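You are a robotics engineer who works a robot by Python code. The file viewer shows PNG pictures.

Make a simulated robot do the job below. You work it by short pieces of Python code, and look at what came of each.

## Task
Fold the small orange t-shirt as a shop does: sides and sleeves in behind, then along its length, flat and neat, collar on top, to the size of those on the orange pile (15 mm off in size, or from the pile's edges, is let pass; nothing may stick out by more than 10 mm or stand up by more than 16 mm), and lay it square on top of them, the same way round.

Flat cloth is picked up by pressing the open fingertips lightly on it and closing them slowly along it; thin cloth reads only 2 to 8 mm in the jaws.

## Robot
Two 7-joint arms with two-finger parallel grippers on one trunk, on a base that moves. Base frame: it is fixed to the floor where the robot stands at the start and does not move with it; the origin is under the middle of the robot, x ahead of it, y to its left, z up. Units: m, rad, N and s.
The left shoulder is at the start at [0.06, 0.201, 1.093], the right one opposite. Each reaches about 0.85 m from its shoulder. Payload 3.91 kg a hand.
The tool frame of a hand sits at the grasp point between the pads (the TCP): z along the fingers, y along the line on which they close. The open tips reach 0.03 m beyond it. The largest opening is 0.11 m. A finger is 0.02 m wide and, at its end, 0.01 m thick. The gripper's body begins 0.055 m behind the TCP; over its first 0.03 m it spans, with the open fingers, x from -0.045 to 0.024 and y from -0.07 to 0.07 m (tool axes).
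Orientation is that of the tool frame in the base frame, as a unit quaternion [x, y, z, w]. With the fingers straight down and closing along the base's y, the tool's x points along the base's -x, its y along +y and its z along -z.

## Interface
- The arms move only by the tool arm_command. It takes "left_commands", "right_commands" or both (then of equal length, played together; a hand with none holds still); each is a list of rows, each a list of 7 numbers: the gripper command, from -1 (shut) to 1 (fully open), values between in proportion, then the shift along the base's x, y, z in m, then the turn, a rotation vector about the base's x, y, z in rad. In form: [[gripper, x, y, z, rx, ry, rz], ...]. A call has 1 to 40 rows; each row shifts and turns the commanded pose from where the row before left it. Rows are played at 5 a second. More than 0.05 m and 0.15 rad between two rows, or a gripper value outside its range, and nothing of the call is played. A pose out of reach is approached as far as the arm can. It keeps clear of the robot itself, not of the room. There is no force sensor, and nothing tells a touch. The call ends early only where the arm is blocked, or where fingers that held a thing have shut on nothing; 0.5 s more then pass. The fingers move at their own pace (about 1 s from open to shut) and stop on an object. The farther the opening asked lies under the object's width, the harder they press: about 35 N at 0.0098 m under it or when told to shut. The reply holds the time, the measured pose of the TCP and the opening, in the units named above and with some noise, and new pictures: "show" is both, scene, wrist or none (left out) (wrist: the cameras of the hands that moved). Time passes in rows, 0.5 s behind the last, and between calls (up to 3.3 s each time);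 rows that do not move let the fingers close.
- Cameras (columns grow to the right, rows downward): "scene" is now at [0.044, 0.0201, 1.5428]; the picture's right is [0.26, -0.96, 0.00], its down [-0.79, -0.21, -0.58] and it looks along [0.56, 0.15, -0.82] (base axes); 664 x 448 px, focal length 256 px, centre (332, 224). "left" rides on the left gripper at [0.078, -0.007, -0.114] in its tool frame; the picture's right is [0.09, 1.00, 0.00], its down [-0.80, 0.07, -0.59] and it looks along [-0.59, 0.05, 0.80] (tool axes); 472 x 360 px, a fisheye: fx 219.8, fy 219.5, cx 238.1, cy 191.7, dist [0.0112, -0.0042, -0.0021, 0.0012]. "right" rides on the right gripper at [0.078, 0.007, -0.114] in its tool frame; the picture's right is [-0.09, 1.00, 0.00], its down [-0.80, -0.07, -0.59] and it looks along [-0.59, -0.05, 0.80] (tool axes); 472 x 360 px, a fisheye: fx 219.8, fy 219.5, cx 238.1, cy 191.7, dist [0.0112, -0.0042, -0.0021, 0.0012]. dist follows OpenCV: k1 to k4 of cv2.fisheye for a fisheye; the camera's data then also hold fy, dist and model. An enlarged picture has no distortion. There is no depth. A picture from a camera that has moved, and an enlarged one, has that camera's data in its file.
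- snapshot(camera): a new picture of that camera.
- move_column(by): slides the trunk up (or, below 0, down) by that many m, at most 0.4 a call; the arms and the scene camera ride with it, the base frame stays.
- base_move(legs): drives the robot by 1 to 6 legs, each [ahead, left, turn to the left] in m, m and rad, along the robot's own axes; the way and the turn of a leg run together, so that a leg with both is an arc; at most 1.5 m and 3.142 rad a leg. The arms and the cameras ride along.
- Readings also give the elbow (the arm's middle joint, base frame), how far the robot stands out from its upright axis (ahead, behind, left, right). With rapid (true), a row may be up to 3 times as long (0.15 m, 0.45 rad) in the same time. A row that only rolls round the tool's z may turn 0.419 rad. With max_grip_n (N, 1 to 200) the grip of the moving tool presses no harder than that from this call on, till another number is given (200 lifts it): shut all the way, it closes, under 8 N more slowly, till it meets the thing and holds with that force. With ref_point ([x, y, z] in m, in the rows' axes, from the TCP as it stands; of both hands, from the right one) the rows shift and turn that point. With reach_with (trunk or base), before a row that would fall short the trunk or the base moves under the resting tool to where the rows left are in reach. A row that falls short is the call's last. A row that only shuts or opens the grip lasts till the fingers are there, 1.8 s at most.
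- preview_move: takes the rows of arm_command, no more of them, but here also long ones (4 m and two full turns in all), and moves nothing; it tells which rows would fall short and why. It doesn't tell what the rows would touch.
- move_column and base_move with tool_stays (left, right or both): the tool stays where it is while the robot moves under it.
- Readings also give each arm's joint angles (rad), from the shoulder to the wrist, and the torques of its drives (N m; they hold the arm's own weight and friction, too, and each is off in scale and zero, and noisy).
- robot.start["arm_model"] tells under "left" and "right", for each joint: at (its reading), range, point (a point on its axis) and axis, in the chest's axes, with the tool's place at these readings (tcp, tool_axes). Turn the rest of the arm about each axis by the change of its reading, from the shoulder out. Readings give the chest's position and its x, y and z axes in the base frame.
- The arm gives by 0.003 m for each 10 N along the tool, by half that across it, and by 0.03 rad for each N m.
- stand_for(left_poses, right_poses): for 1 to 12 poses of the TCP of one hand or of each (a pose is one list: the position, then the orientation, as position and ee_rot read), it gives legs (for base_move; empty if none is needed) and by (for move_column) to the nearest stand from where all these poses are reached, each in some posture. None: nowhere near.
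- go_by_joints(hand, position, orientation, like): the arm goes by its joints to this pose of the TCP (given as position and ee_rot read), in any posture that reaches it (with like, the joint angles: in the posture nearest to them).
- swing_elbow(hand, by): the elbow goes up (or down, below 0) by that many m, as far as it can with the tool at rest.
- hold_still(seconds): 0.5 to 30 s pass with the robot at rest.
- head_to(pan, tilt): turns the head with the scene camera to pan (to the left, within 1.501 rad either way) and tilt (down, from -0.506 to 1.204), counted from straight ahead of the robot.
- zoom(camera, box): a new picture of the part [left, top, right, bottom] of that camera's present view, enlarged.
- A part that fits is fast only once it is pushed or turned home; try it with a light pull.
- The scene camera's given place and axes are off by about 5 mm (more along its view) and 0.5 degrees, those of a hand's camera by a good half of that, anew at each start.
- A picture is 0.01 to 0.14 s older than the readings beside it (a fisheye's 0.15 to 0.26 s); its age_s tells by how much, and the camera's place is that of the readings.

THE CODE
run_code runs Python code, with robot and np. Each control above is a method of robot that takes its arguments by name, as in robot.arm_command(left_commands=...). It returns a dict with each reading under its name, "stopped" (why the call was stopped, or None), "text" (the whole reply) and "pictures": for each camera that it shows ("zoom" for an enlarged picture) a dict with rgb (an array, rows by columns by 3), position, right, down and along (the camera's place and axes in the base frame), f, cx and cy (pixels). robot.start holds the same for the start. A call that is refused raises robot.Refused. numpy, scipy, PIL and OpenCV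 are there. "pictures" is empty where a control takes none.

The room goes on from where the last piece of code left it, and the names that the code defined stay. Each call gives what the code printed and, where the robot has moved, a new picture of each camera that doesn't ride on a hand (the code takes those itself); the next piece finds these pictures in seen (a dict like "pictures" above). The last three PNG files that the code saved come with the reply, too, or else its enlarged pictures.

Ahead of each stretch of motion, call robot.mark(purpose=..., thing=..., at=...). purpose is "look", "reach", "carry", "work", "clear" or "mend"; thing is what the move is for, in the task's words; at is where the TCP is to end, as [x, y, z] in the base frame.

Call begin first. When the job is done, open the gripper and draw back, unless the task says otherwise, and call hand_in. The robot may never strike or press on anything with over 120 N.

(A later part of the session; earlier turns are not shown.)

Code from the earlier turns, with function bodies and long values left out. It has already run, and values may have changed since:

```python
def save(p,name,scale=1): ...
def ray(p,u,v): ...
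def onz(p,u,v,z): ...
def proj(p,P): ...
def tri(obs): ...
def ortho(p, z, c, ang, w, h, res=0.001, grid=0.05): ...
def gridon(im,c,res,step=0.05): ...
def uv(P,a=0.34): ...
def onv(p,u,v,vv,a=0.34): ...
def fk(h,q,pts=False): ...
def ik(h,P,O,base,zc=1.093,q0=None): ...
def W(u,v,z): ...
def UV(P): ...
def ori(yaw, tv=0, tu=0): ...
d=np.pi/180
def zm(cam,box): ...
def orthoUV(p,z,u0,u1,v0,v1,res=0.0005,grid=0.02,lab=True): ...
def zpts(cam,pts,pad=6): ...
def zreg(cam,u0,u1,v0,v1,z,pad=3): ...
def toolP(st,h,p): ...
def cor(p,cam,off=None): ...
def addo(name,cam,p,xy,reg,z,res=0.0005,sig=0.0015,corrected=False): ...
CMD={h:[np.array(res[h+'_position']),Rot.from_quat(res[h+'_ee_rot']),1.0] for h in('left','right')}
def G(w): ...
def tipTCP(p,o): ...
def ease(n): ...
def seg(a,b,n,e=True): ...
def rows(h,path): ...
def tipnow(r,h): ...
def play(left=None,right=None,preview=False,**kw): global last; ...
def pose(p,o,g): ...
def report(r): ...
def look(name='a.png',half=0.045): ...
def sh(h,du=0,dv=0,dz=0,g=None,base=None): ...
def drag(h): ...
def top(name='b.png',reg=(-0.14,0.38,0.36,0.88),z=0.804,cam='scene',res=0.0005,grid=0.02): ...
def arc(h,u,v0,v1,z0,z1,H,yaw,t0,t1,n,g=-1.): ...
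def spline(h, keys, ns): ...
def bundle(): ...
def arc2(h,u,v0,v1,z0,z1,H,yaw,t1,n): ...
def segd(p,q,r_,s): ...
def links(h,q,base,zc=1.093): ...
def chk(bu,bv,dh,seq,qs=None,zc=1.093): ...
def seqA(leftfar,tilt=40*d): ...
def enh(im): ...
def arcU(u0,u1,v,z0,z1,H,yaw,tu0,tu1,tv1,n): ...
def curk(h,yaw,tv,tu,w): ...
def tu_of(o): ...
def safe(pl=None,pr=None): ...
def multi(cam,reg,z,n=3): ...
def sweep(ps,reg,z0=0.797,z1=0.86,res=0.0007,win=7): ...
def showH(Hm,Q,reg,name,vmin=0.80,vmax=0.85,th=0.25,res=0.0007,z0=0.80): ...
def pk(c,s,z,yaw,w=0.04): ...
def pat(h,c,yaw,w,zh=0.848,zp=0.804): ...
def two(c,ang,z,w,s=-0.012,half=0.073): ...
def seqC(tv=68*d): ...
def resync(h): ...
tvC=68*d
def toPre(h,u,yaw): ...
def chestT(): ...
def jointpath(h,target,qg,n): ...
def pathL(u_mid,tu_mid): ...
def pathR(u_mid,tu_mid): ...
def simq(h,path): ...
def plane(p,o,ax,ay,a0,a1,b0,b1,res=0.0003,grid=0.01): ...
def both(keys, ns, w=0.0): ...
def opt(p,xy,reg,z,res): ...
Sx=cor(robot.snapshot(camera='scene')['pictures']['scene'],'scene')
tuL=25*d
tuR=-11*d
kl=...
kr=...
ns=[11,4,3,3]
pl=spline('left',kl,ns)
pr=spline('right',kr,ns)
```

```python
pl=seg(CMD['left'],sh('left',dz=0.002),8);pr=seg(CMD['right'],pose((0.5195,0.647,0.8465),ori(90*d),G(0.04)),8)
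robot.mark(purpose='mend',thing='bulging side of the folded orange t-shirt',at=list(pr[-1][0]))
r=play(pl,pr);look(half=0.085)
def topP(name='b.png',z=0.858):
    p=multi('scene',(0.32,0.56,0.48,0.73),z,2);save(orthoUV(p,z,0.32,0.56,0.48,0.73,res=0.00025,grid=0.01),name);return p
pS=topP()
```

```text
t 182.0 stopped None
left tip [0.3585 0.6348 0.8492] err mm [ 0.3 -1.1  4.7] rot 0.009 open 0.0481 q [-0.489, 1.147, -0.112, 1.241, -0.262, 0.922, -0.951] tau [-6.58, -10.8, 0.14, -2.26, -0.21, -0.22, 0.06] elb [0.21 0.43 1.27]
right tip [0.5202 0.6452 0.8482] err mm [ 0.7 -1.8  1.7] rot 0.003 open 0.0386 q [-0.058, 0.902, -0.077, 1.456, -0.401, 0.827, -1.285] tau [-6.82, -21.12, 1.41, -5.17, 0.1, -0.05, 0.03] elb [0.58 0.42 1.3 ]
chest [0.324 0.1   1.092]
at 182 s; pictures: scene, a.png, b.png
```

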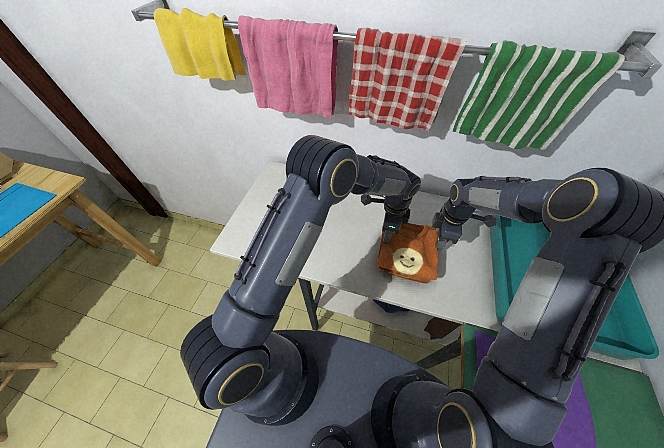

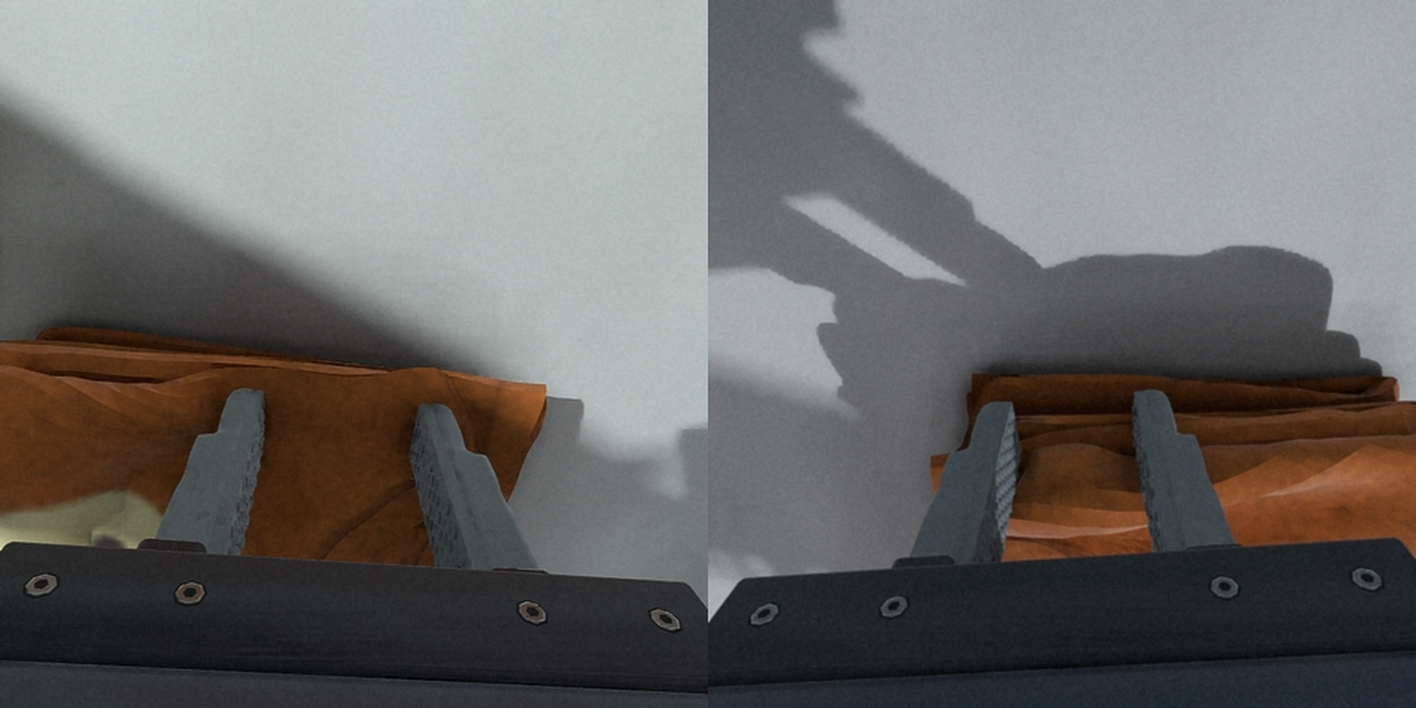

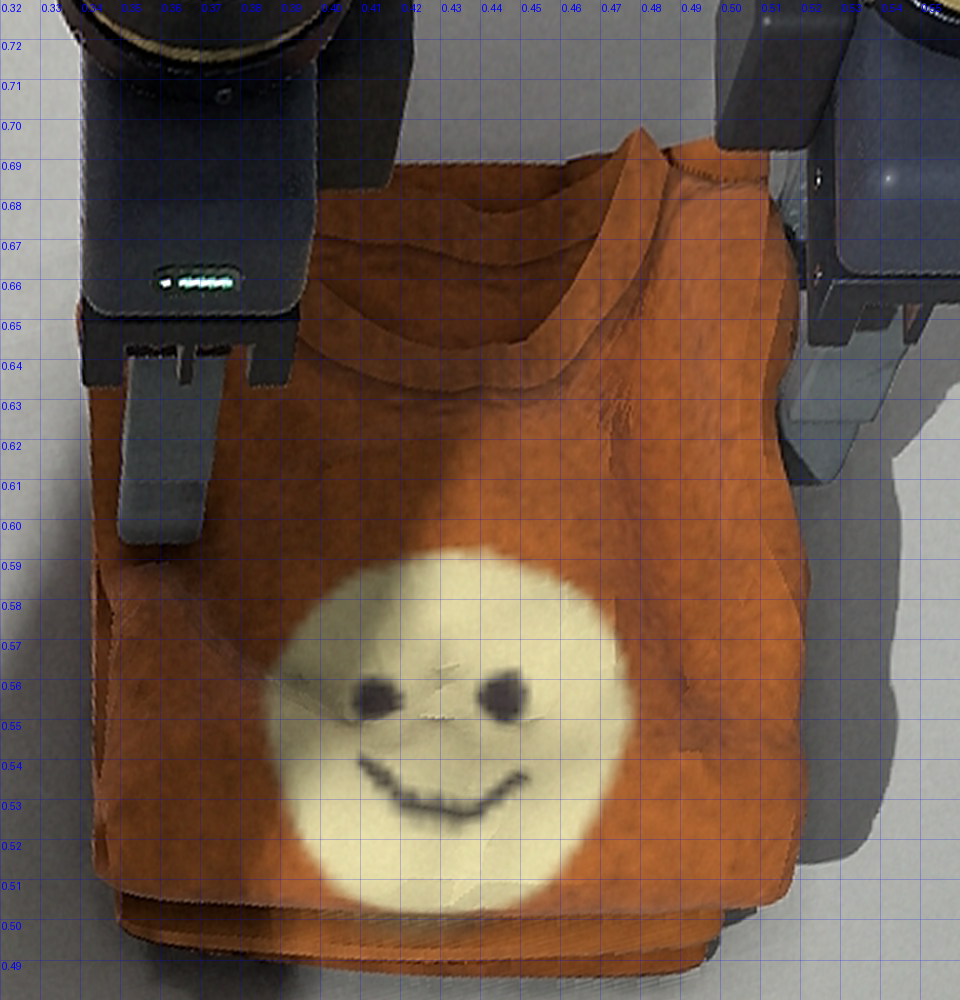

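```python
kr=[curk('right',90*d,0,0,0.04),(0.534,0.647,0.851,90*d,0,0,0.04),(0.533,0.647,0.878,90*d,0,0,0.04),(0.506,0.645,0.895,90*d,0,0,0.04)]
pr=spline('right',kr,[4,3,3])
robot.mark(purpose='mend',thing='bulging side of the folded orange t-shirt',at=list(pr[-1][0]))
r=play(None,pr);look(half=0.085);pS=topP()
```

```text
t 184.6 stopped None
left tip [0.3585 0.6348 0.8492] err mm [ 0.3 -1.1  4.7] rot 0.009 open 0.0481 q [-0.489, 1.147, -0.112, 1.241, -0.262, 0.922, -0.951] tau [-6.33, -11.31, 0.2, -1.96, -0.15, -0.19, 0.02] elb [0.21 0.43 1.27]
right tip [0.5064 0.6436 0.8964] err mm [ 0.3 -1.4  1.4] rot 0.002 open 0.0386 q [-0.106, 0.819, -0.056, 1.454, -0.391, 0.929, -1.264] tau [-5.69, -19.46, 1.53, -6.2, 0.04, -0.08, -0.04] elb [0.58 0.4  1.32]
chest [0.324 0.1   1.092]
at 185 s; pictures: scene, a.png, b.png
```

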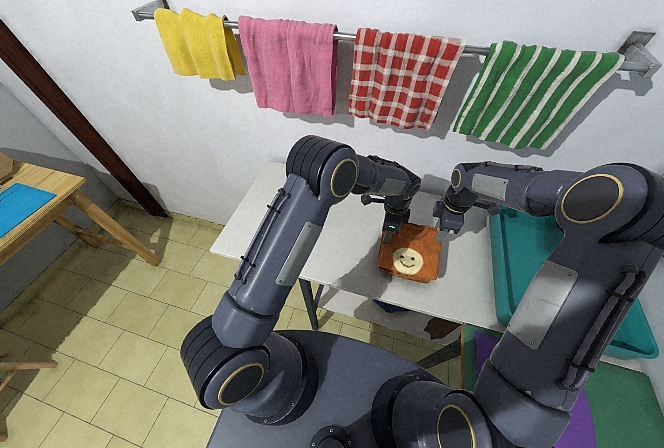

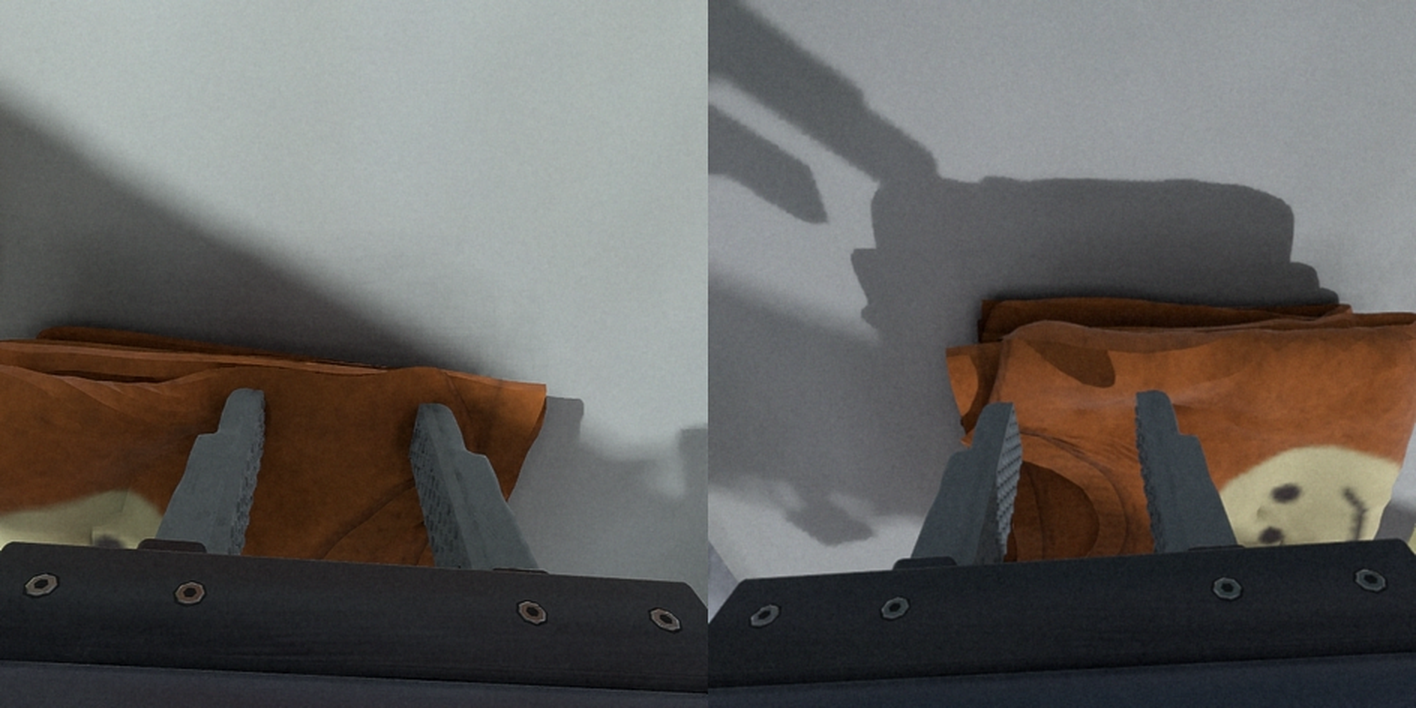

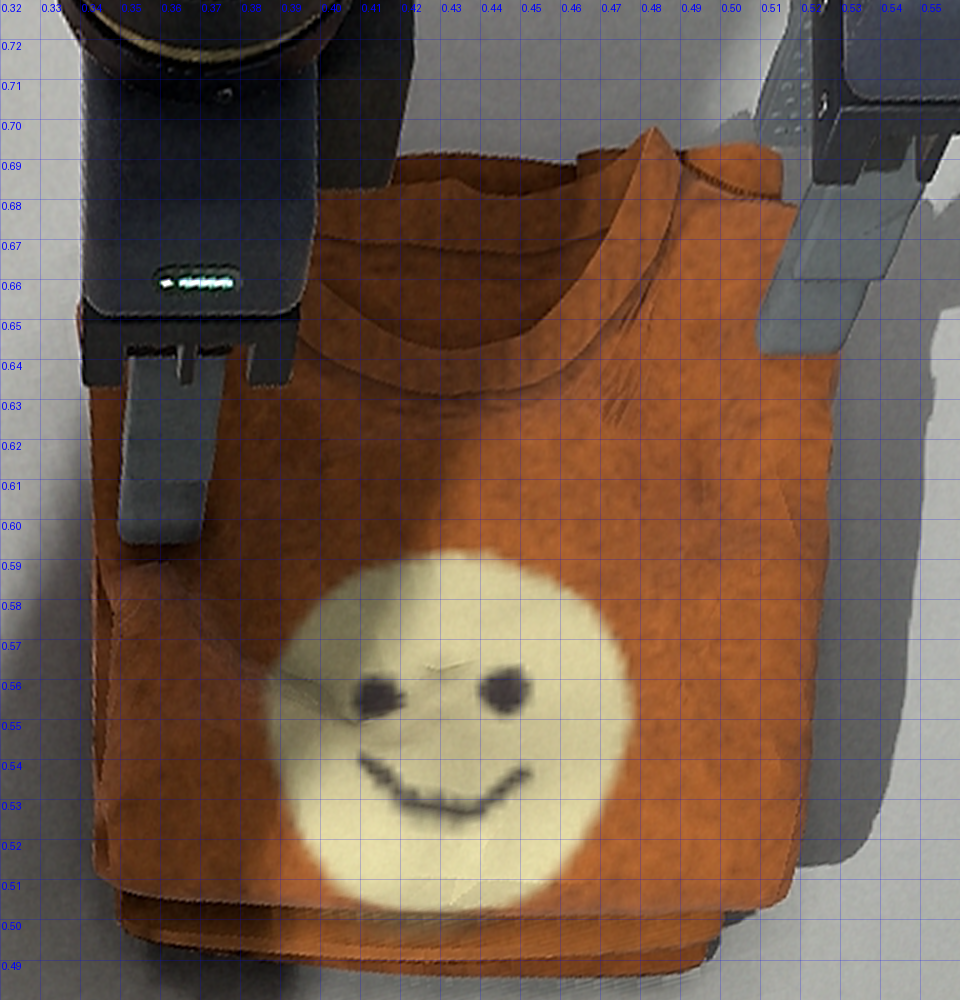

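```python
kr=[curk('right',90*d,0,0,0.04),(0.511,0.646,0.868,90*d,0,0,0.04),(0.511,0.646,0.848,90*d,0,0,0.04),(0.511,0.646,0.8395,90*d,0,0,0.04)]
pr=spline('right',kr,[3,3,3])
robot.mark(purpose='mend',thing='bulging side of the folded orange t-shirt',at=list(pr[-1][0]))
r=play(None,pr);look(half=0.085);pS=topP()
```

```text
t 186.5 stopped None
left tip [0.3585 0.6348 0.8493] err mm [ 0.3 -1.2  4.8] rot 0.009 open 0.0481 q [-0.489, 1.15, -0.112, 1.237, -0.262, 0.92, -0.951] tau [-5.86, -10.79, 0.24, -2.16, -0.13, -0.03, -0.03] elb [0.21 0.43 1.27]
right tip [0.511  0.6441 0.8479] err mm [-0.  -1.8  8.4] rot 0.004 open 0.0386 q [-0.08, 0.913, -0.089, 1.45, -0.384, 0.827, -1.279] tau [-3.91, -11.48, 0.65, -2.82, 0.08, -0.41, 0.0] elb [0.58 0.42 1.29]
chest [0.323 0.099 1.093]
at 187 s; pictures: scene, a.png, b.png
```

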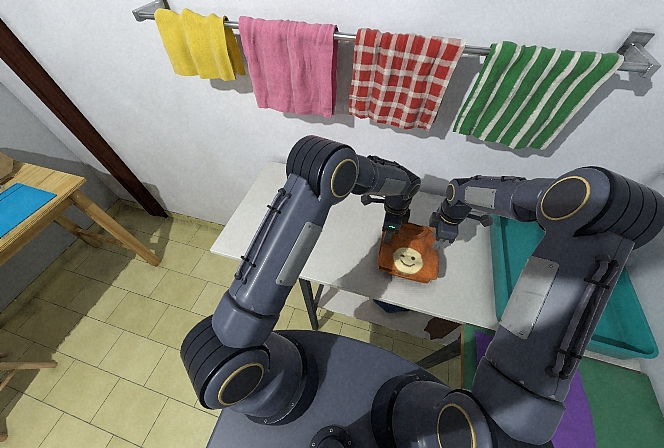

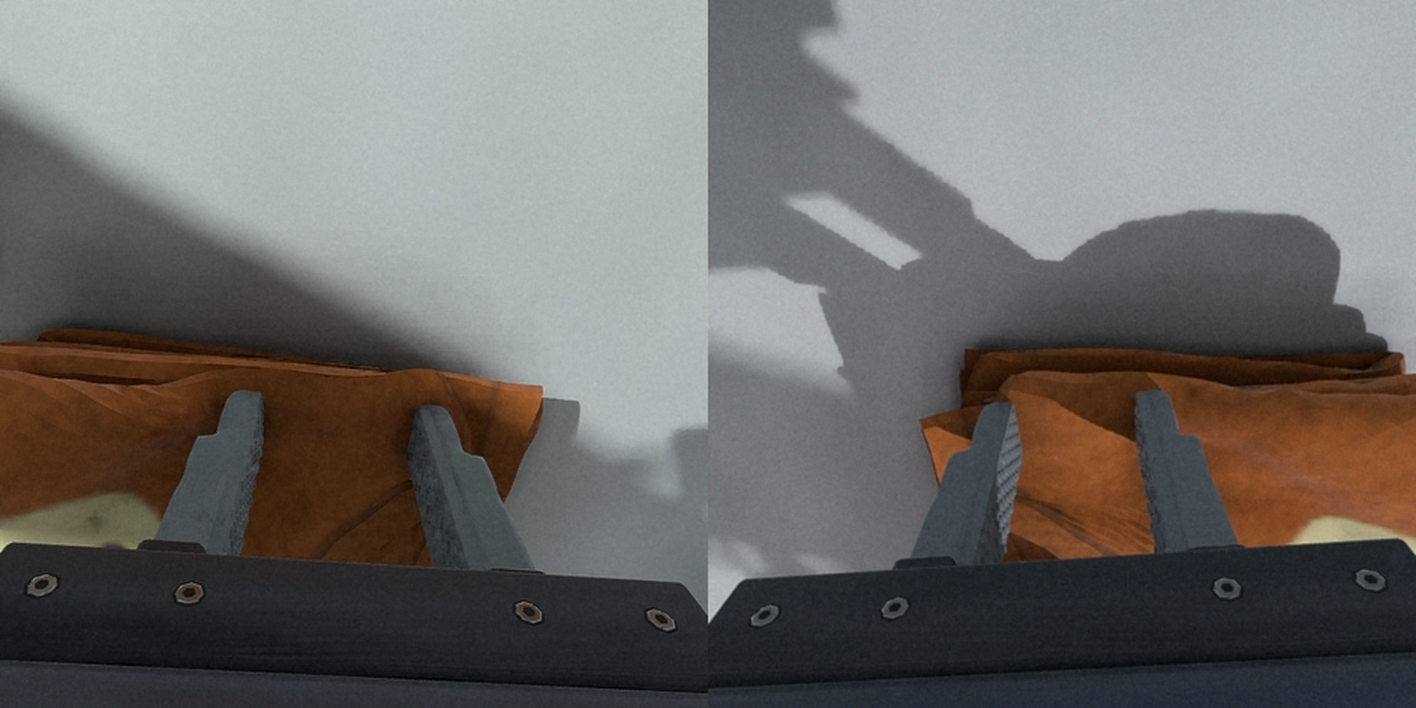

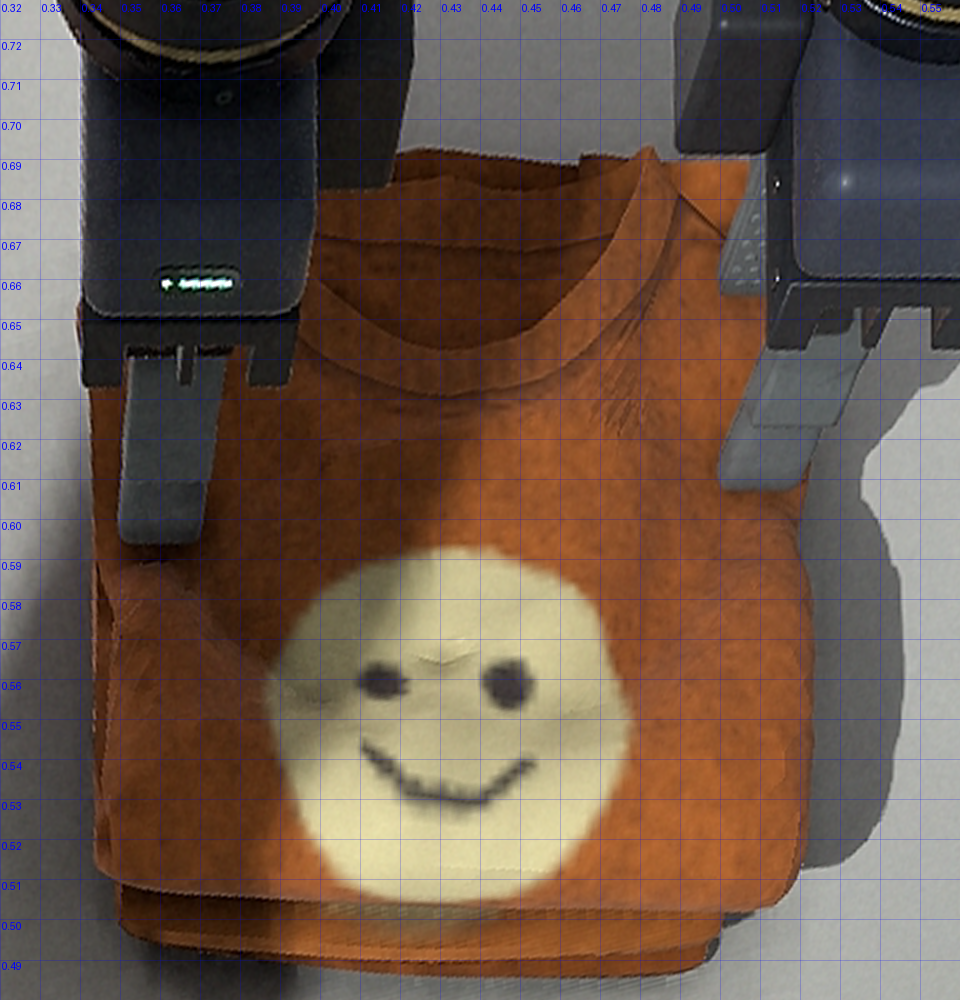

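```python
kr=[curk('right',90*d,0,0,0.04),(0.511,0.646,0.8455,90*d,0,0,0.04),(0.4965,0.646,0.8455,90*d,0,0,0.04)]
pr=spline('right',kr,[2,7])
r=play(None,pr);look(half=0.085);pS=topP()
```

```text
t 188.7 stopped None
left tip [0.3585 0.6348 0.8493] err mm [ 0.3 -1.1  4.8] rot 0.007 open 0.0481 q [-0.489, 1.148, -0.112, 1.239, -0.262, 0.922, -0.951] tau [-6.42, -11.25, 0.36, -1.97, -0.1, -0.21, 0.03] elb [0.21 0.43 1.27]
right tip [0.4993 0.6448 0.8489] err mm [ 2.7 -1.2  3.4] rot 0.005 open 0.0383 q [-0.11, 0.918, -0.091, 1.45, -0.387, 0.829, -1.25] tau [-7.51, -16.02, 2.15, -4.2, 0.77, -0.29, 0.11] elb [0.57 0.42 1.3 ]
chest [0.324 0.1   1.092]
at 189 s; pictures: scene, a.png, b.png
```

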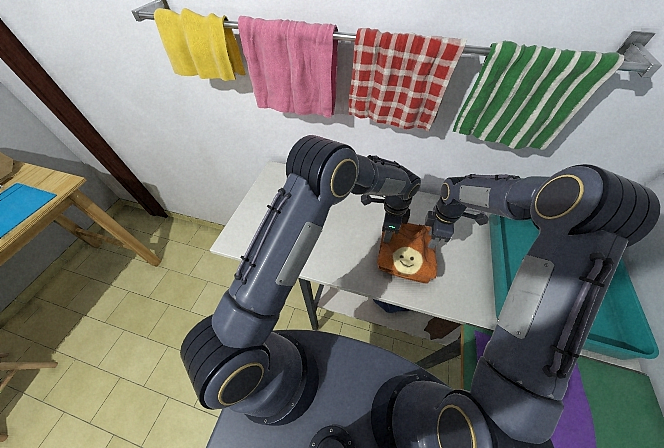

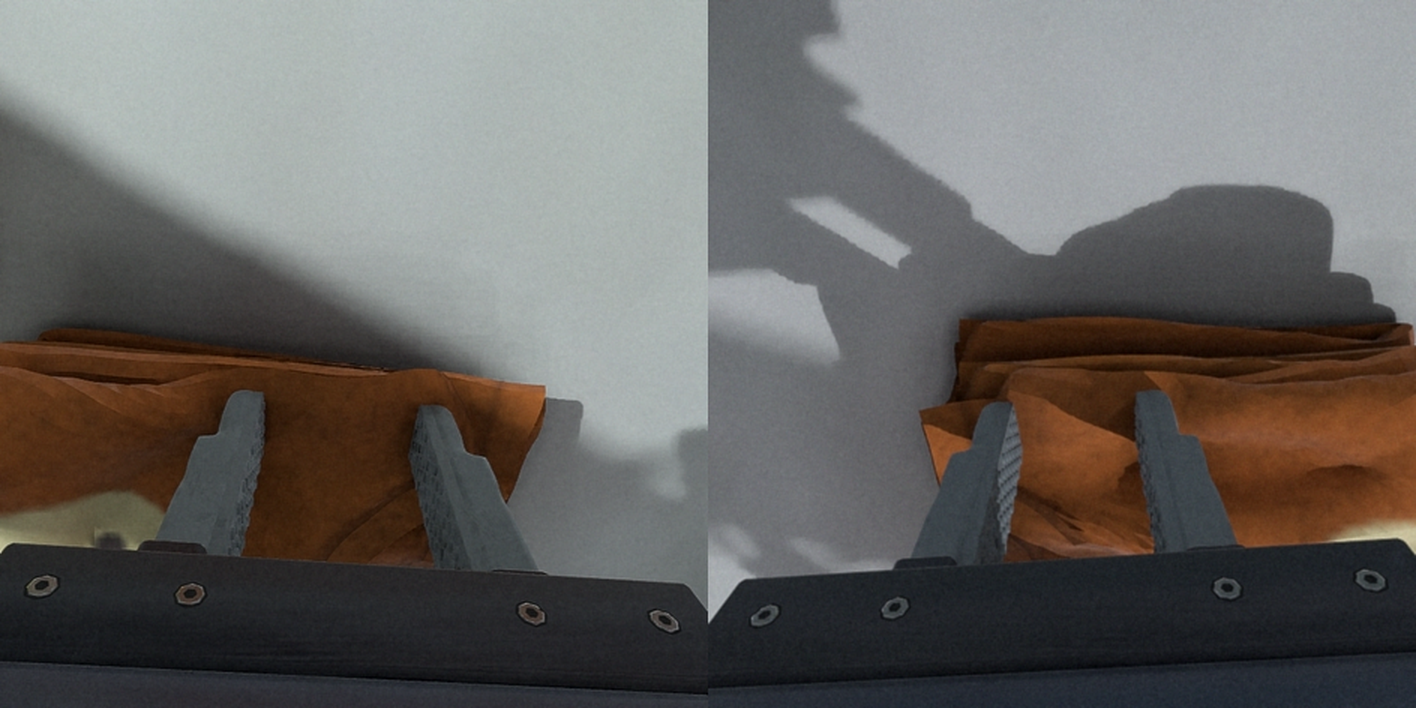

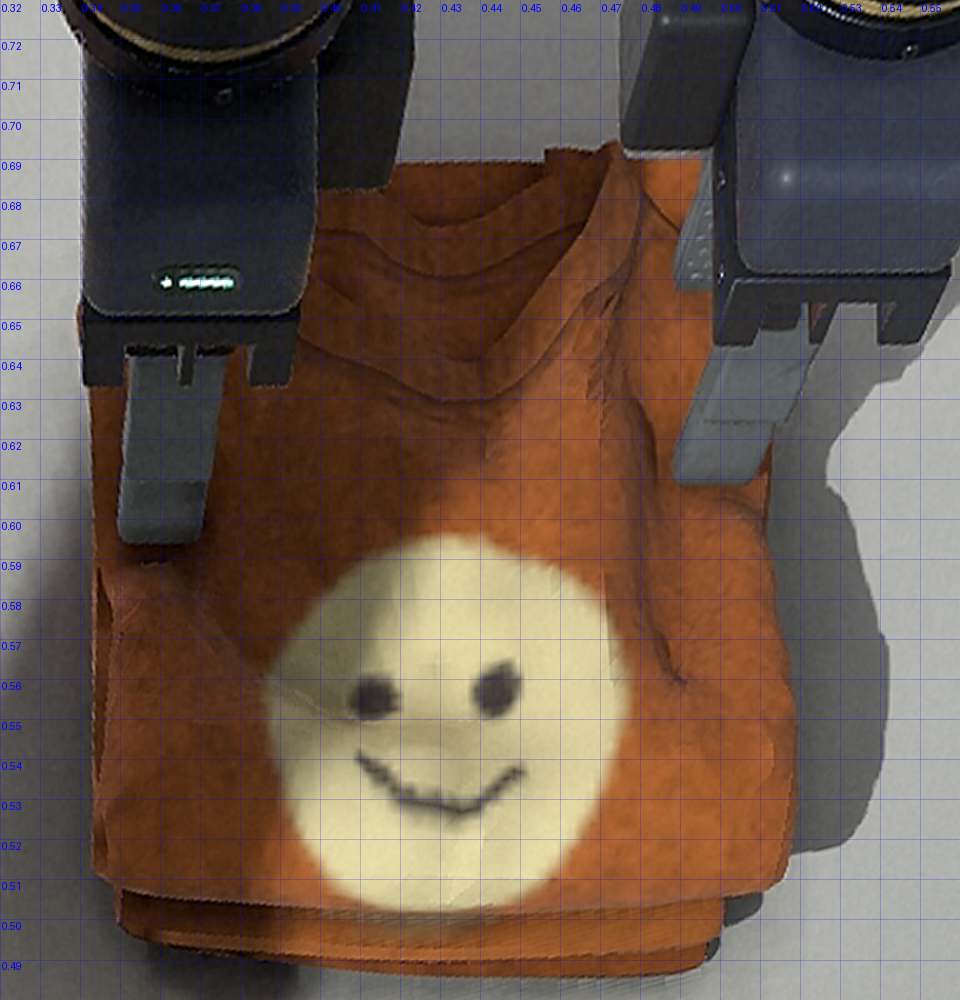

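```python
kr=[curk('right',90*d,0,0,0.04),(0.4985,0.646,0.853,90*d,0,0,0.04),(0.499,0.643,0.88,90*d,0,0,0.04),(0.503,0.56,0.90,90*d,0,0,0.04)]
pr=spline('right',kr,[2,3,5])
r=play(None,pr);look(half=0.11);pS=topP()
```

```text
t 191.3 stopped None
left tip [0.3585 0.6349 0.8492] err mm [ 0.3 -1.   4.7] rot 0.007 open 0.0481 q [-0.489, 1.148, -0.112, 1.239, -0.262, 0.922, -0.953] tau [-6.33, -11.46, 0.32, -1.94, -0.15, -0.18, 0.03] elb [0.21 0.43 1.27]
right tip [0.5028 0.5586 0.9013] err mm [-0.2 -1.5  1.3] rot 0.003 open 0.0386 q [-0.173, 0.635, -0.103, 1.81, -0.421, 0.771, -1.171] tau [-4.61, -15.53, 1.52, -5.59, 0.1, 0.03, -0.05] elb [0.59 0.35 1.36]
chest [0.324 0.1   1.092]
at 191 s; pictures: scene, a.png, b.png
```

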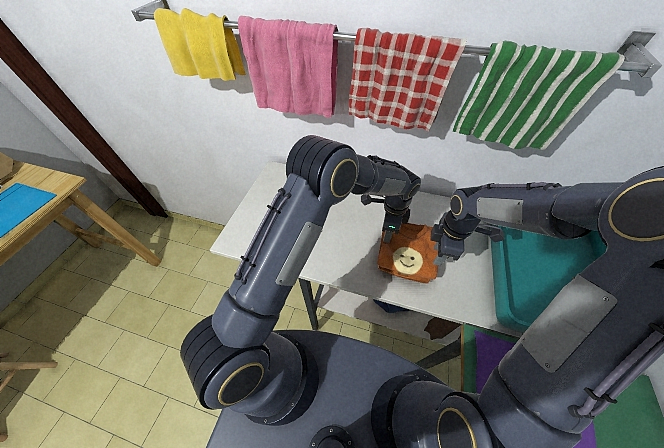

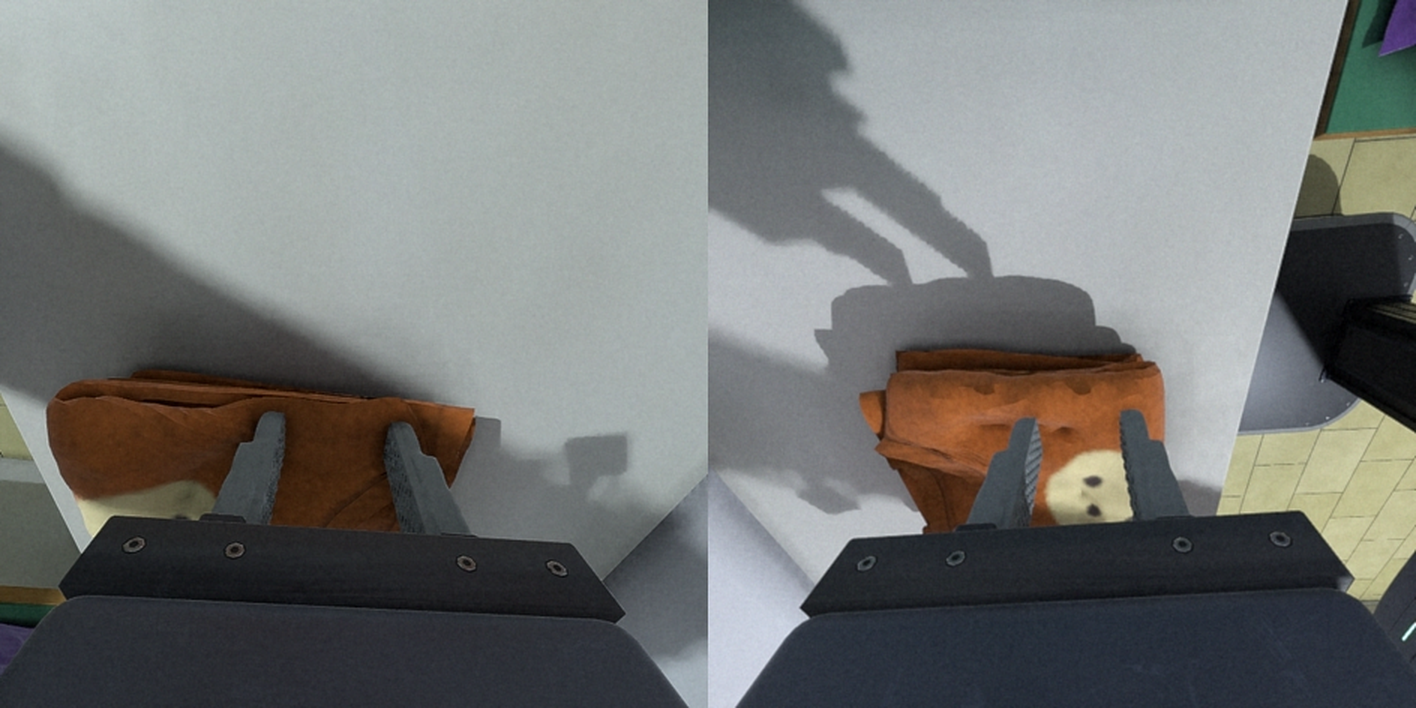

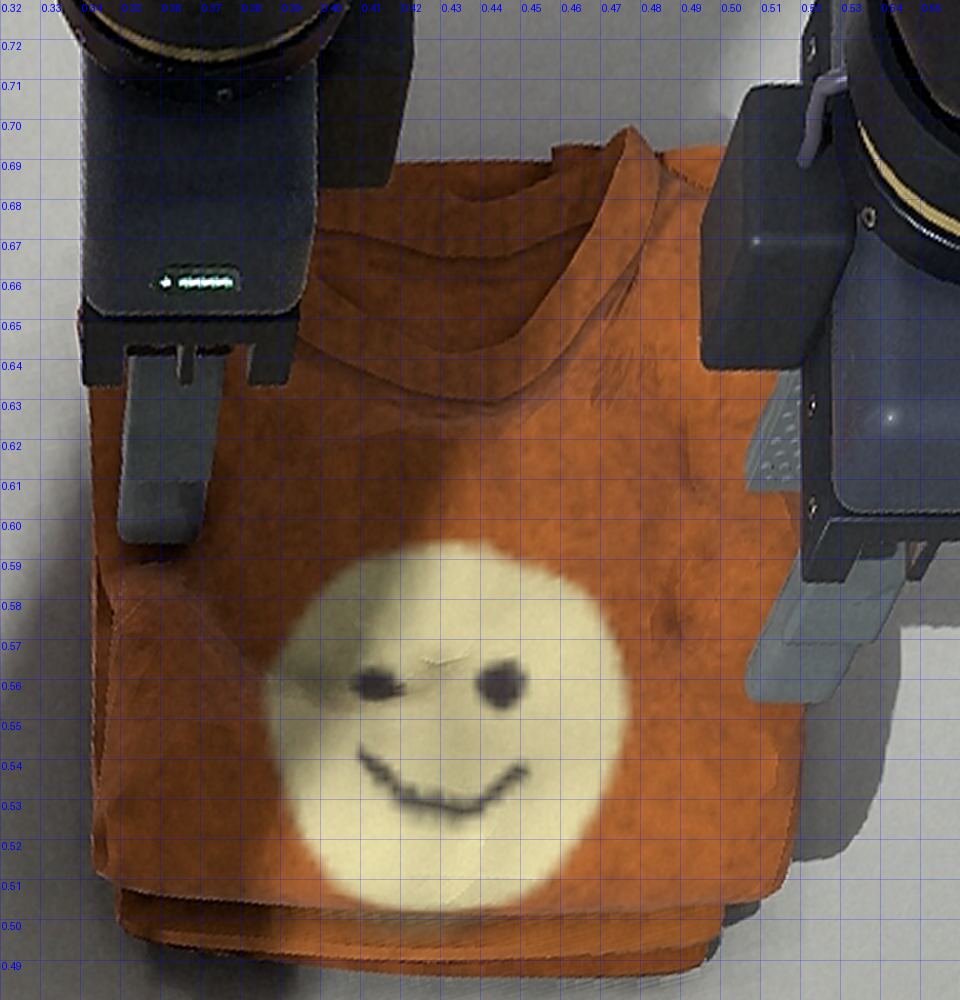

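```python
pR=multi('right',(0.40,0.55,0.49,0.72),0.858);print(UV(pR['position']),UV(pS['position']))
save(np.hstack([orthoUV(p,0.858,0.42,0.56,0.48,0.73,res=0.00025,grid=0.01) for p in(pS,pR)]),'a.png')
rg=(0.36,0.55,0.49,0.72)
Hm,Q=sweep([pS,pR],rg,z0=0.835,z1=0.895);showH(Hm,Q,rg,'b.png',vmin=0.84,vmax=0.89,th=0.25)
```

```text
[0.58328105 0.55019907 1.04424918] [0.30385844 0.14287252 1.5550574 ]
at 191 s; pictures: a.png, b.png
```

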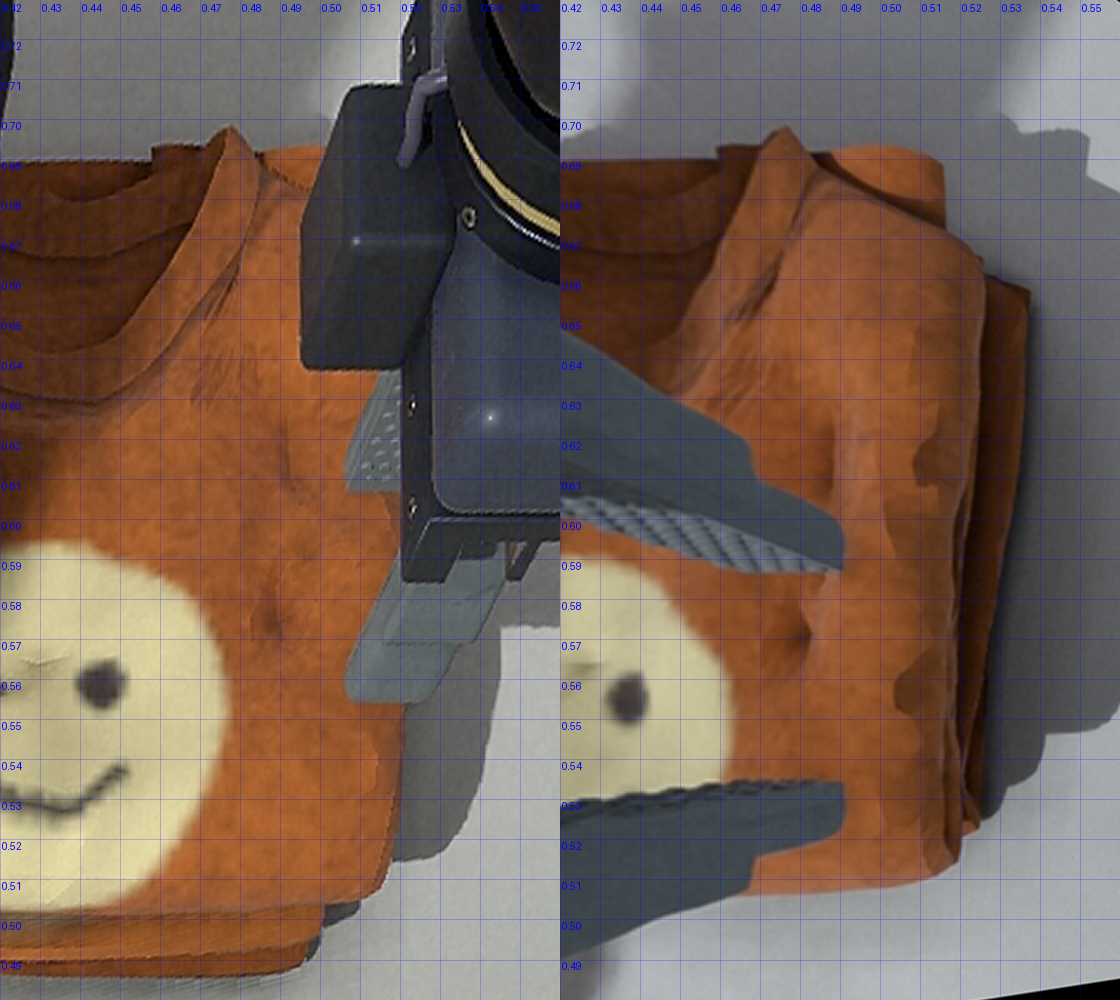

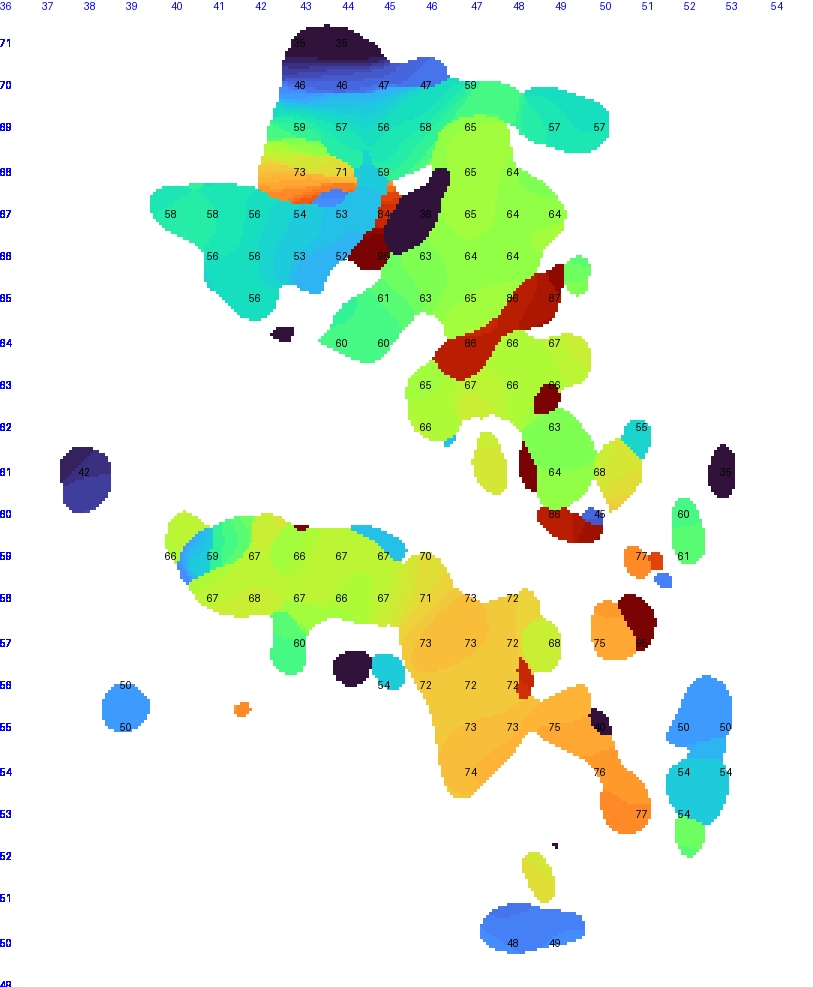

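```python
def k9(u,v,z,h,w=0.04): return (u,v,z,(90 if h=='right' else -90)*d,0,0,w)
kr=[curk('right',90*d,0,0,0.04),k9(0.506,0.556,0.858,'right'),k9(0.506,0.556,0.844,'right'),k9(0.5055,0.556,0.8442,'right'),k9(0.498,0.556,0.8465,'right'),k9(0.499,0.556,0.856,'right'),k9(0.500,0.57,0.885,'right'),k9(0.509,0.638,0.882,'right'),k9(0.510,0.640,0.856,'right'),k9(0.510,0.640,0.845,'right')]
pr=spline('right',kr,[4,3,4,4,2,3,4,3,3])
robot.mark(purpose='mend',thing='bulging side of the folded orange t-shirt',at=list(pr[-1][0]))
if safe(None,pr):
    r=play(None,pr)
    kr=[curk('right',90*d,0,0,0.04),k9(0.4935,0.640,0.8455,'right'),k9(0.4935,0.640,0.8456,'right')]
    kl=[curk('left',-90*d,0,0,0.05),k9(0.3715,0.636,0.8455,'left',0.05),k9(0.3715,0.636,0.8456,'left',0.05)]
    pl=spline('left',kl,[8,3]);pr=spline('right',kr,[8,3])
    r=play(pl,pr);look(half=0.11);pS=topP()
```

```text
every row is in reach
t 197.6 stopped None
left tip [0.3585 0.6349 0.8492] err mm [ 0.3 -1.   4.7] rot 0.007 open 0.0481 q [-0.489, 1.148, -0.112, 1.239, -0.262, 0.92, -0.951] tau [-6.25, -10.77, 0.28, -2.07, -0.13, -0.1, 0.01] elb [0.21 0.43 1.27]
right tip [0.5101 0.6384 0.8488] err mm [ 0.1 -1.7  3.8] rot 0.002 open 0.0383 q [-0.072, 0.894, -0.07, 1.485, -0.408, 0.813, -1.258] tau [-4.43, -17.24, 0.84, -4.77, -0.17, -0.12, -0.03] elb [0.58 0.42 1.3 ]
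chest [0.323 0.1   1.092]
t 200.0 stopped None
left tip [0.3687 0.6353 0.849 ] err mm [-2.7 -0.6  3.4] rot 0.003 open 0.0484 q [-0.506, 1.168, -0.112, 1.208, -0.262, 0.941, -0.937] tau [-9.27, -11.61, 2.69, -2.73, 0.58, -0.53, 0.1] elb [0.22 0.43 1.27]
right tip [0.496  0.6386 0.849 ] err mm [ 2.4 -1.3  3.4] rot 0.003 open 0.0383 q [-0.103, 0.908, -0.072, 1.48, -0.41, 0.819, -1.225] tau [-7.15, -17.18, 2.21, -4.17, 0.61, -0.26, 0.05] elb [0.57 0.42 1.3 ]
chest [0.323 0.1   1.092]
at 200 s; pictures: scene, a.png, b.png
```

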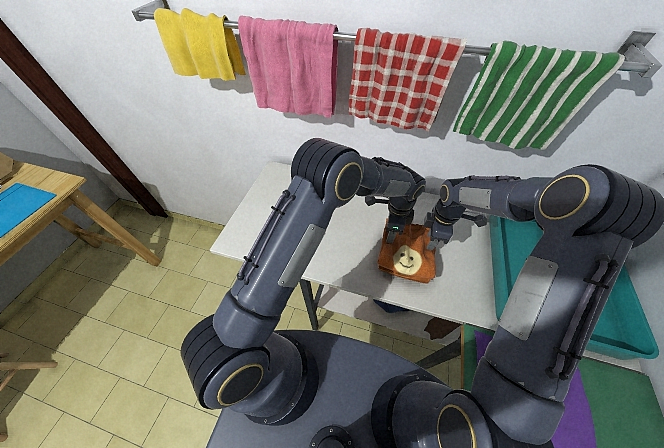

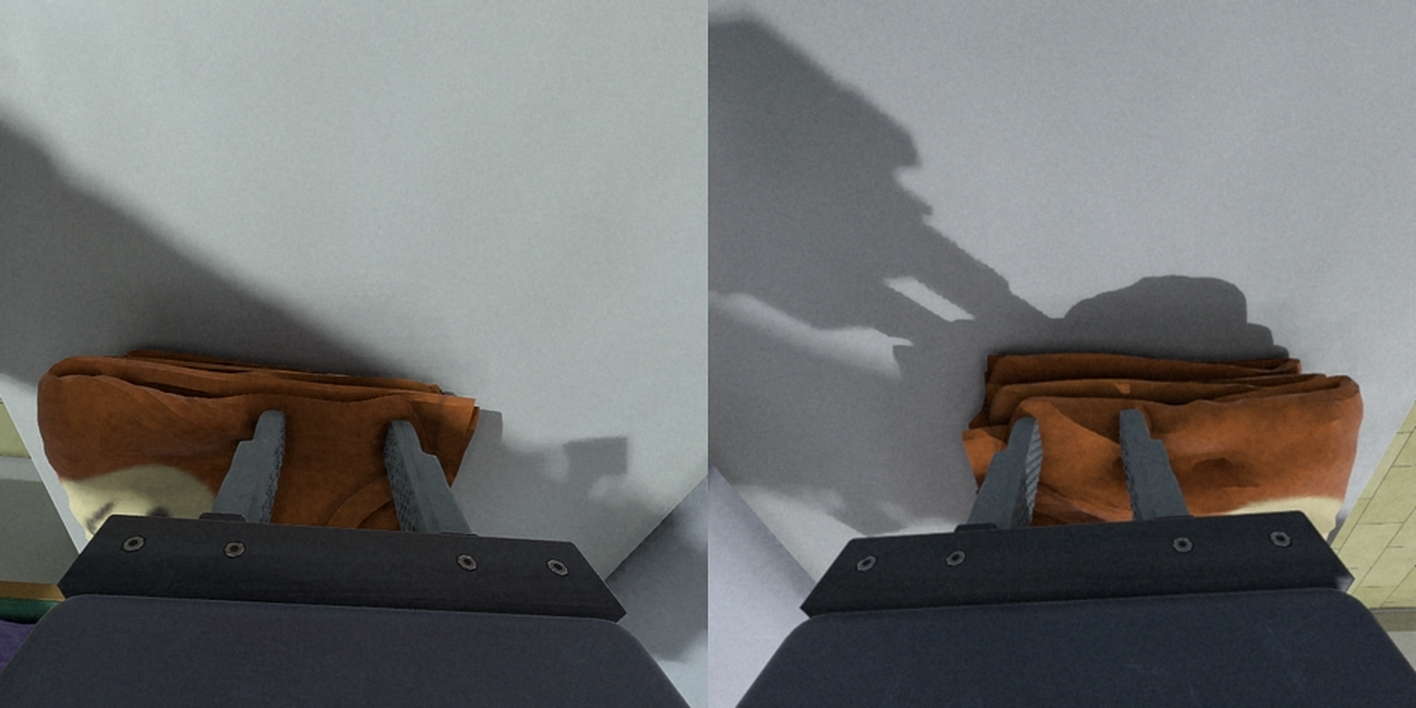

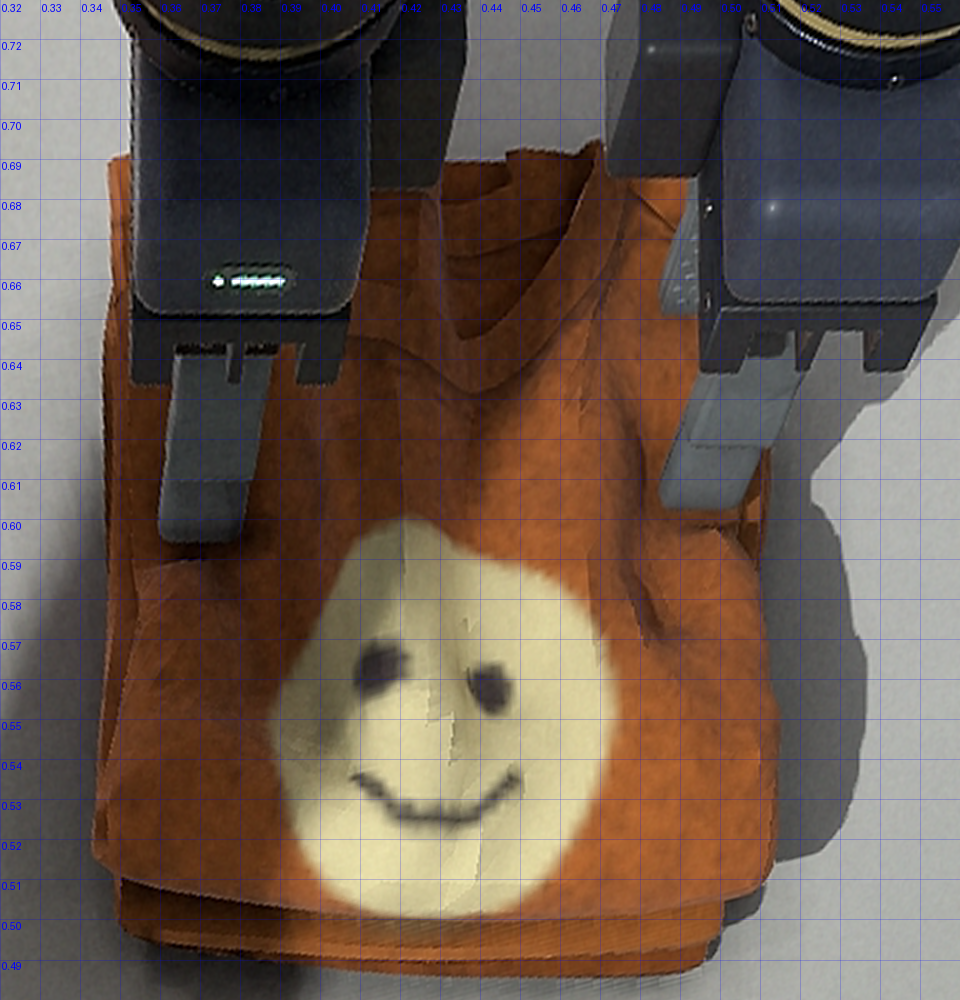

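```python
kl=[curk('left',-90*d,0,0,0.05),k9(0.369,0.636,0.853,'left',0.05),k9(0.368,0.63,0.885,'left',0.046),k9(0.358,0.558,0.886,'left'),k9(0.357,0.555,0.858,'left'),k9(0.357,0.555,0.8445,'left'),k9(0.3575,0.555,0.8446,'left'),k9(0.3625,0.555,0.8468,'left')]
pl=spline('left',kl,[2,3,4,3,3,4,3])
if safe(pl,None):
    robot.mark(purpose='mend',thing='puffed side of the folded orange t-shirt',at=list(pl[-1][0]))
    r=play(pl,None)
    kl=[curk('left',-90*d,0,0,0.04),k9(0.361,0.555,0.858,'left'),k9(0.355,0.56,0.89,'left'),k9(0.315,0.60,0.935,'left')]
    kr=[curk('right',90*d,0,0,0.04),k9(0.496,0.640,0.858,'right'),k9(0.502,0.64,0.89,'right'),k9(0.53,0.625,0.935,'right')]
    pl=spline('left',kl,[3,3,4]);pr=spline('right',kr,[3,3,4])
    robot.mark(purpose='clear',thing='folded orange t-shirt',at=list(pl[-1][0]))
    r=play(pl,pr)
    rg=(0.32,0.55,0.49,0.72)
    ps=[multi(c,rg,0.858) for c in('scene','left','right')]
    print([UV(p['position']).round(3) for p in ps])
    Hm,Q=sweep(ps,rg,z0=0.835,z1=0.90);showH(Hm,Q,rg,'b.png',vmin=0.84,vmax=0.89,th=0.25)
    save(np.hstack([orthoUV(p,0.858,0.32,0.55,0.48,0.73,res=0.0004,grid=0.01) for p in ps]),'a.png');save(ps[0]['rgb'],'c.png',1.6)
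```

```text
every row is in reach
t 205.2 stopped None
left tip [0.3605 0.5539 0.8495] err mm [-2.  -1.1  2.7] rot 0.003 open 0.0394 q [-0.607, 1.026, -0.143, 1.567, -0.267, 0.749, -0.829] tau [-7.96, -10.13, 1.82, -2.69, 0.25, -0.54, 0.11] elb [0.22 0.4  1.31]
right tip [0.4955 0.6387 0.849 ] err mm [ 2.  -1.3  3.4] rot 0.002 open 0.0383 q [-0.119, 0.909, -0.094, 1.478, -0.384, 0.813, -1.243] tau [-6.54, -17.33, 1.7, -4.04, 0.37, -0.23, 0.06] elb [0.57 0.42 1.3 ]
chest [0.323 0.1   1.093]
t 208.2 stopped None
left tip [0.3151 0.598  0.9352] err mm [ 0.  -1.9  0.2] rot 0.003 open 0.0394 q [-0.518, 0.862, -0.124, 1.464, -0.267, 0.984, -0.967] tau [-7.69, -11.92, 1.25, -3.69, -0.04, -0.02, 0.07] elb [0.17 0.38 1.34]
right tip [0.5304 0.6237 0.936 ] err mm [ 0.5 -1.4  1. ] rot 0.003 open 0.0386 q [-0.099, 0.686, -0.072, 1.524, -0.368, 0.977, -1.318] tau [-5.78, -17.86, 1.46, -6.53, 0.01, -0.05, 0.02] elb [0.59 0.37 1.35]
chest [0.324 0.1   1.092]
[array([0.304, 0.144, 1.555]), array([0.237, 0.589, 1.077]), array([0.611, 0.616, 1.079])]
at 208 s; pictures: scene, b.png, a.png, c.png
```

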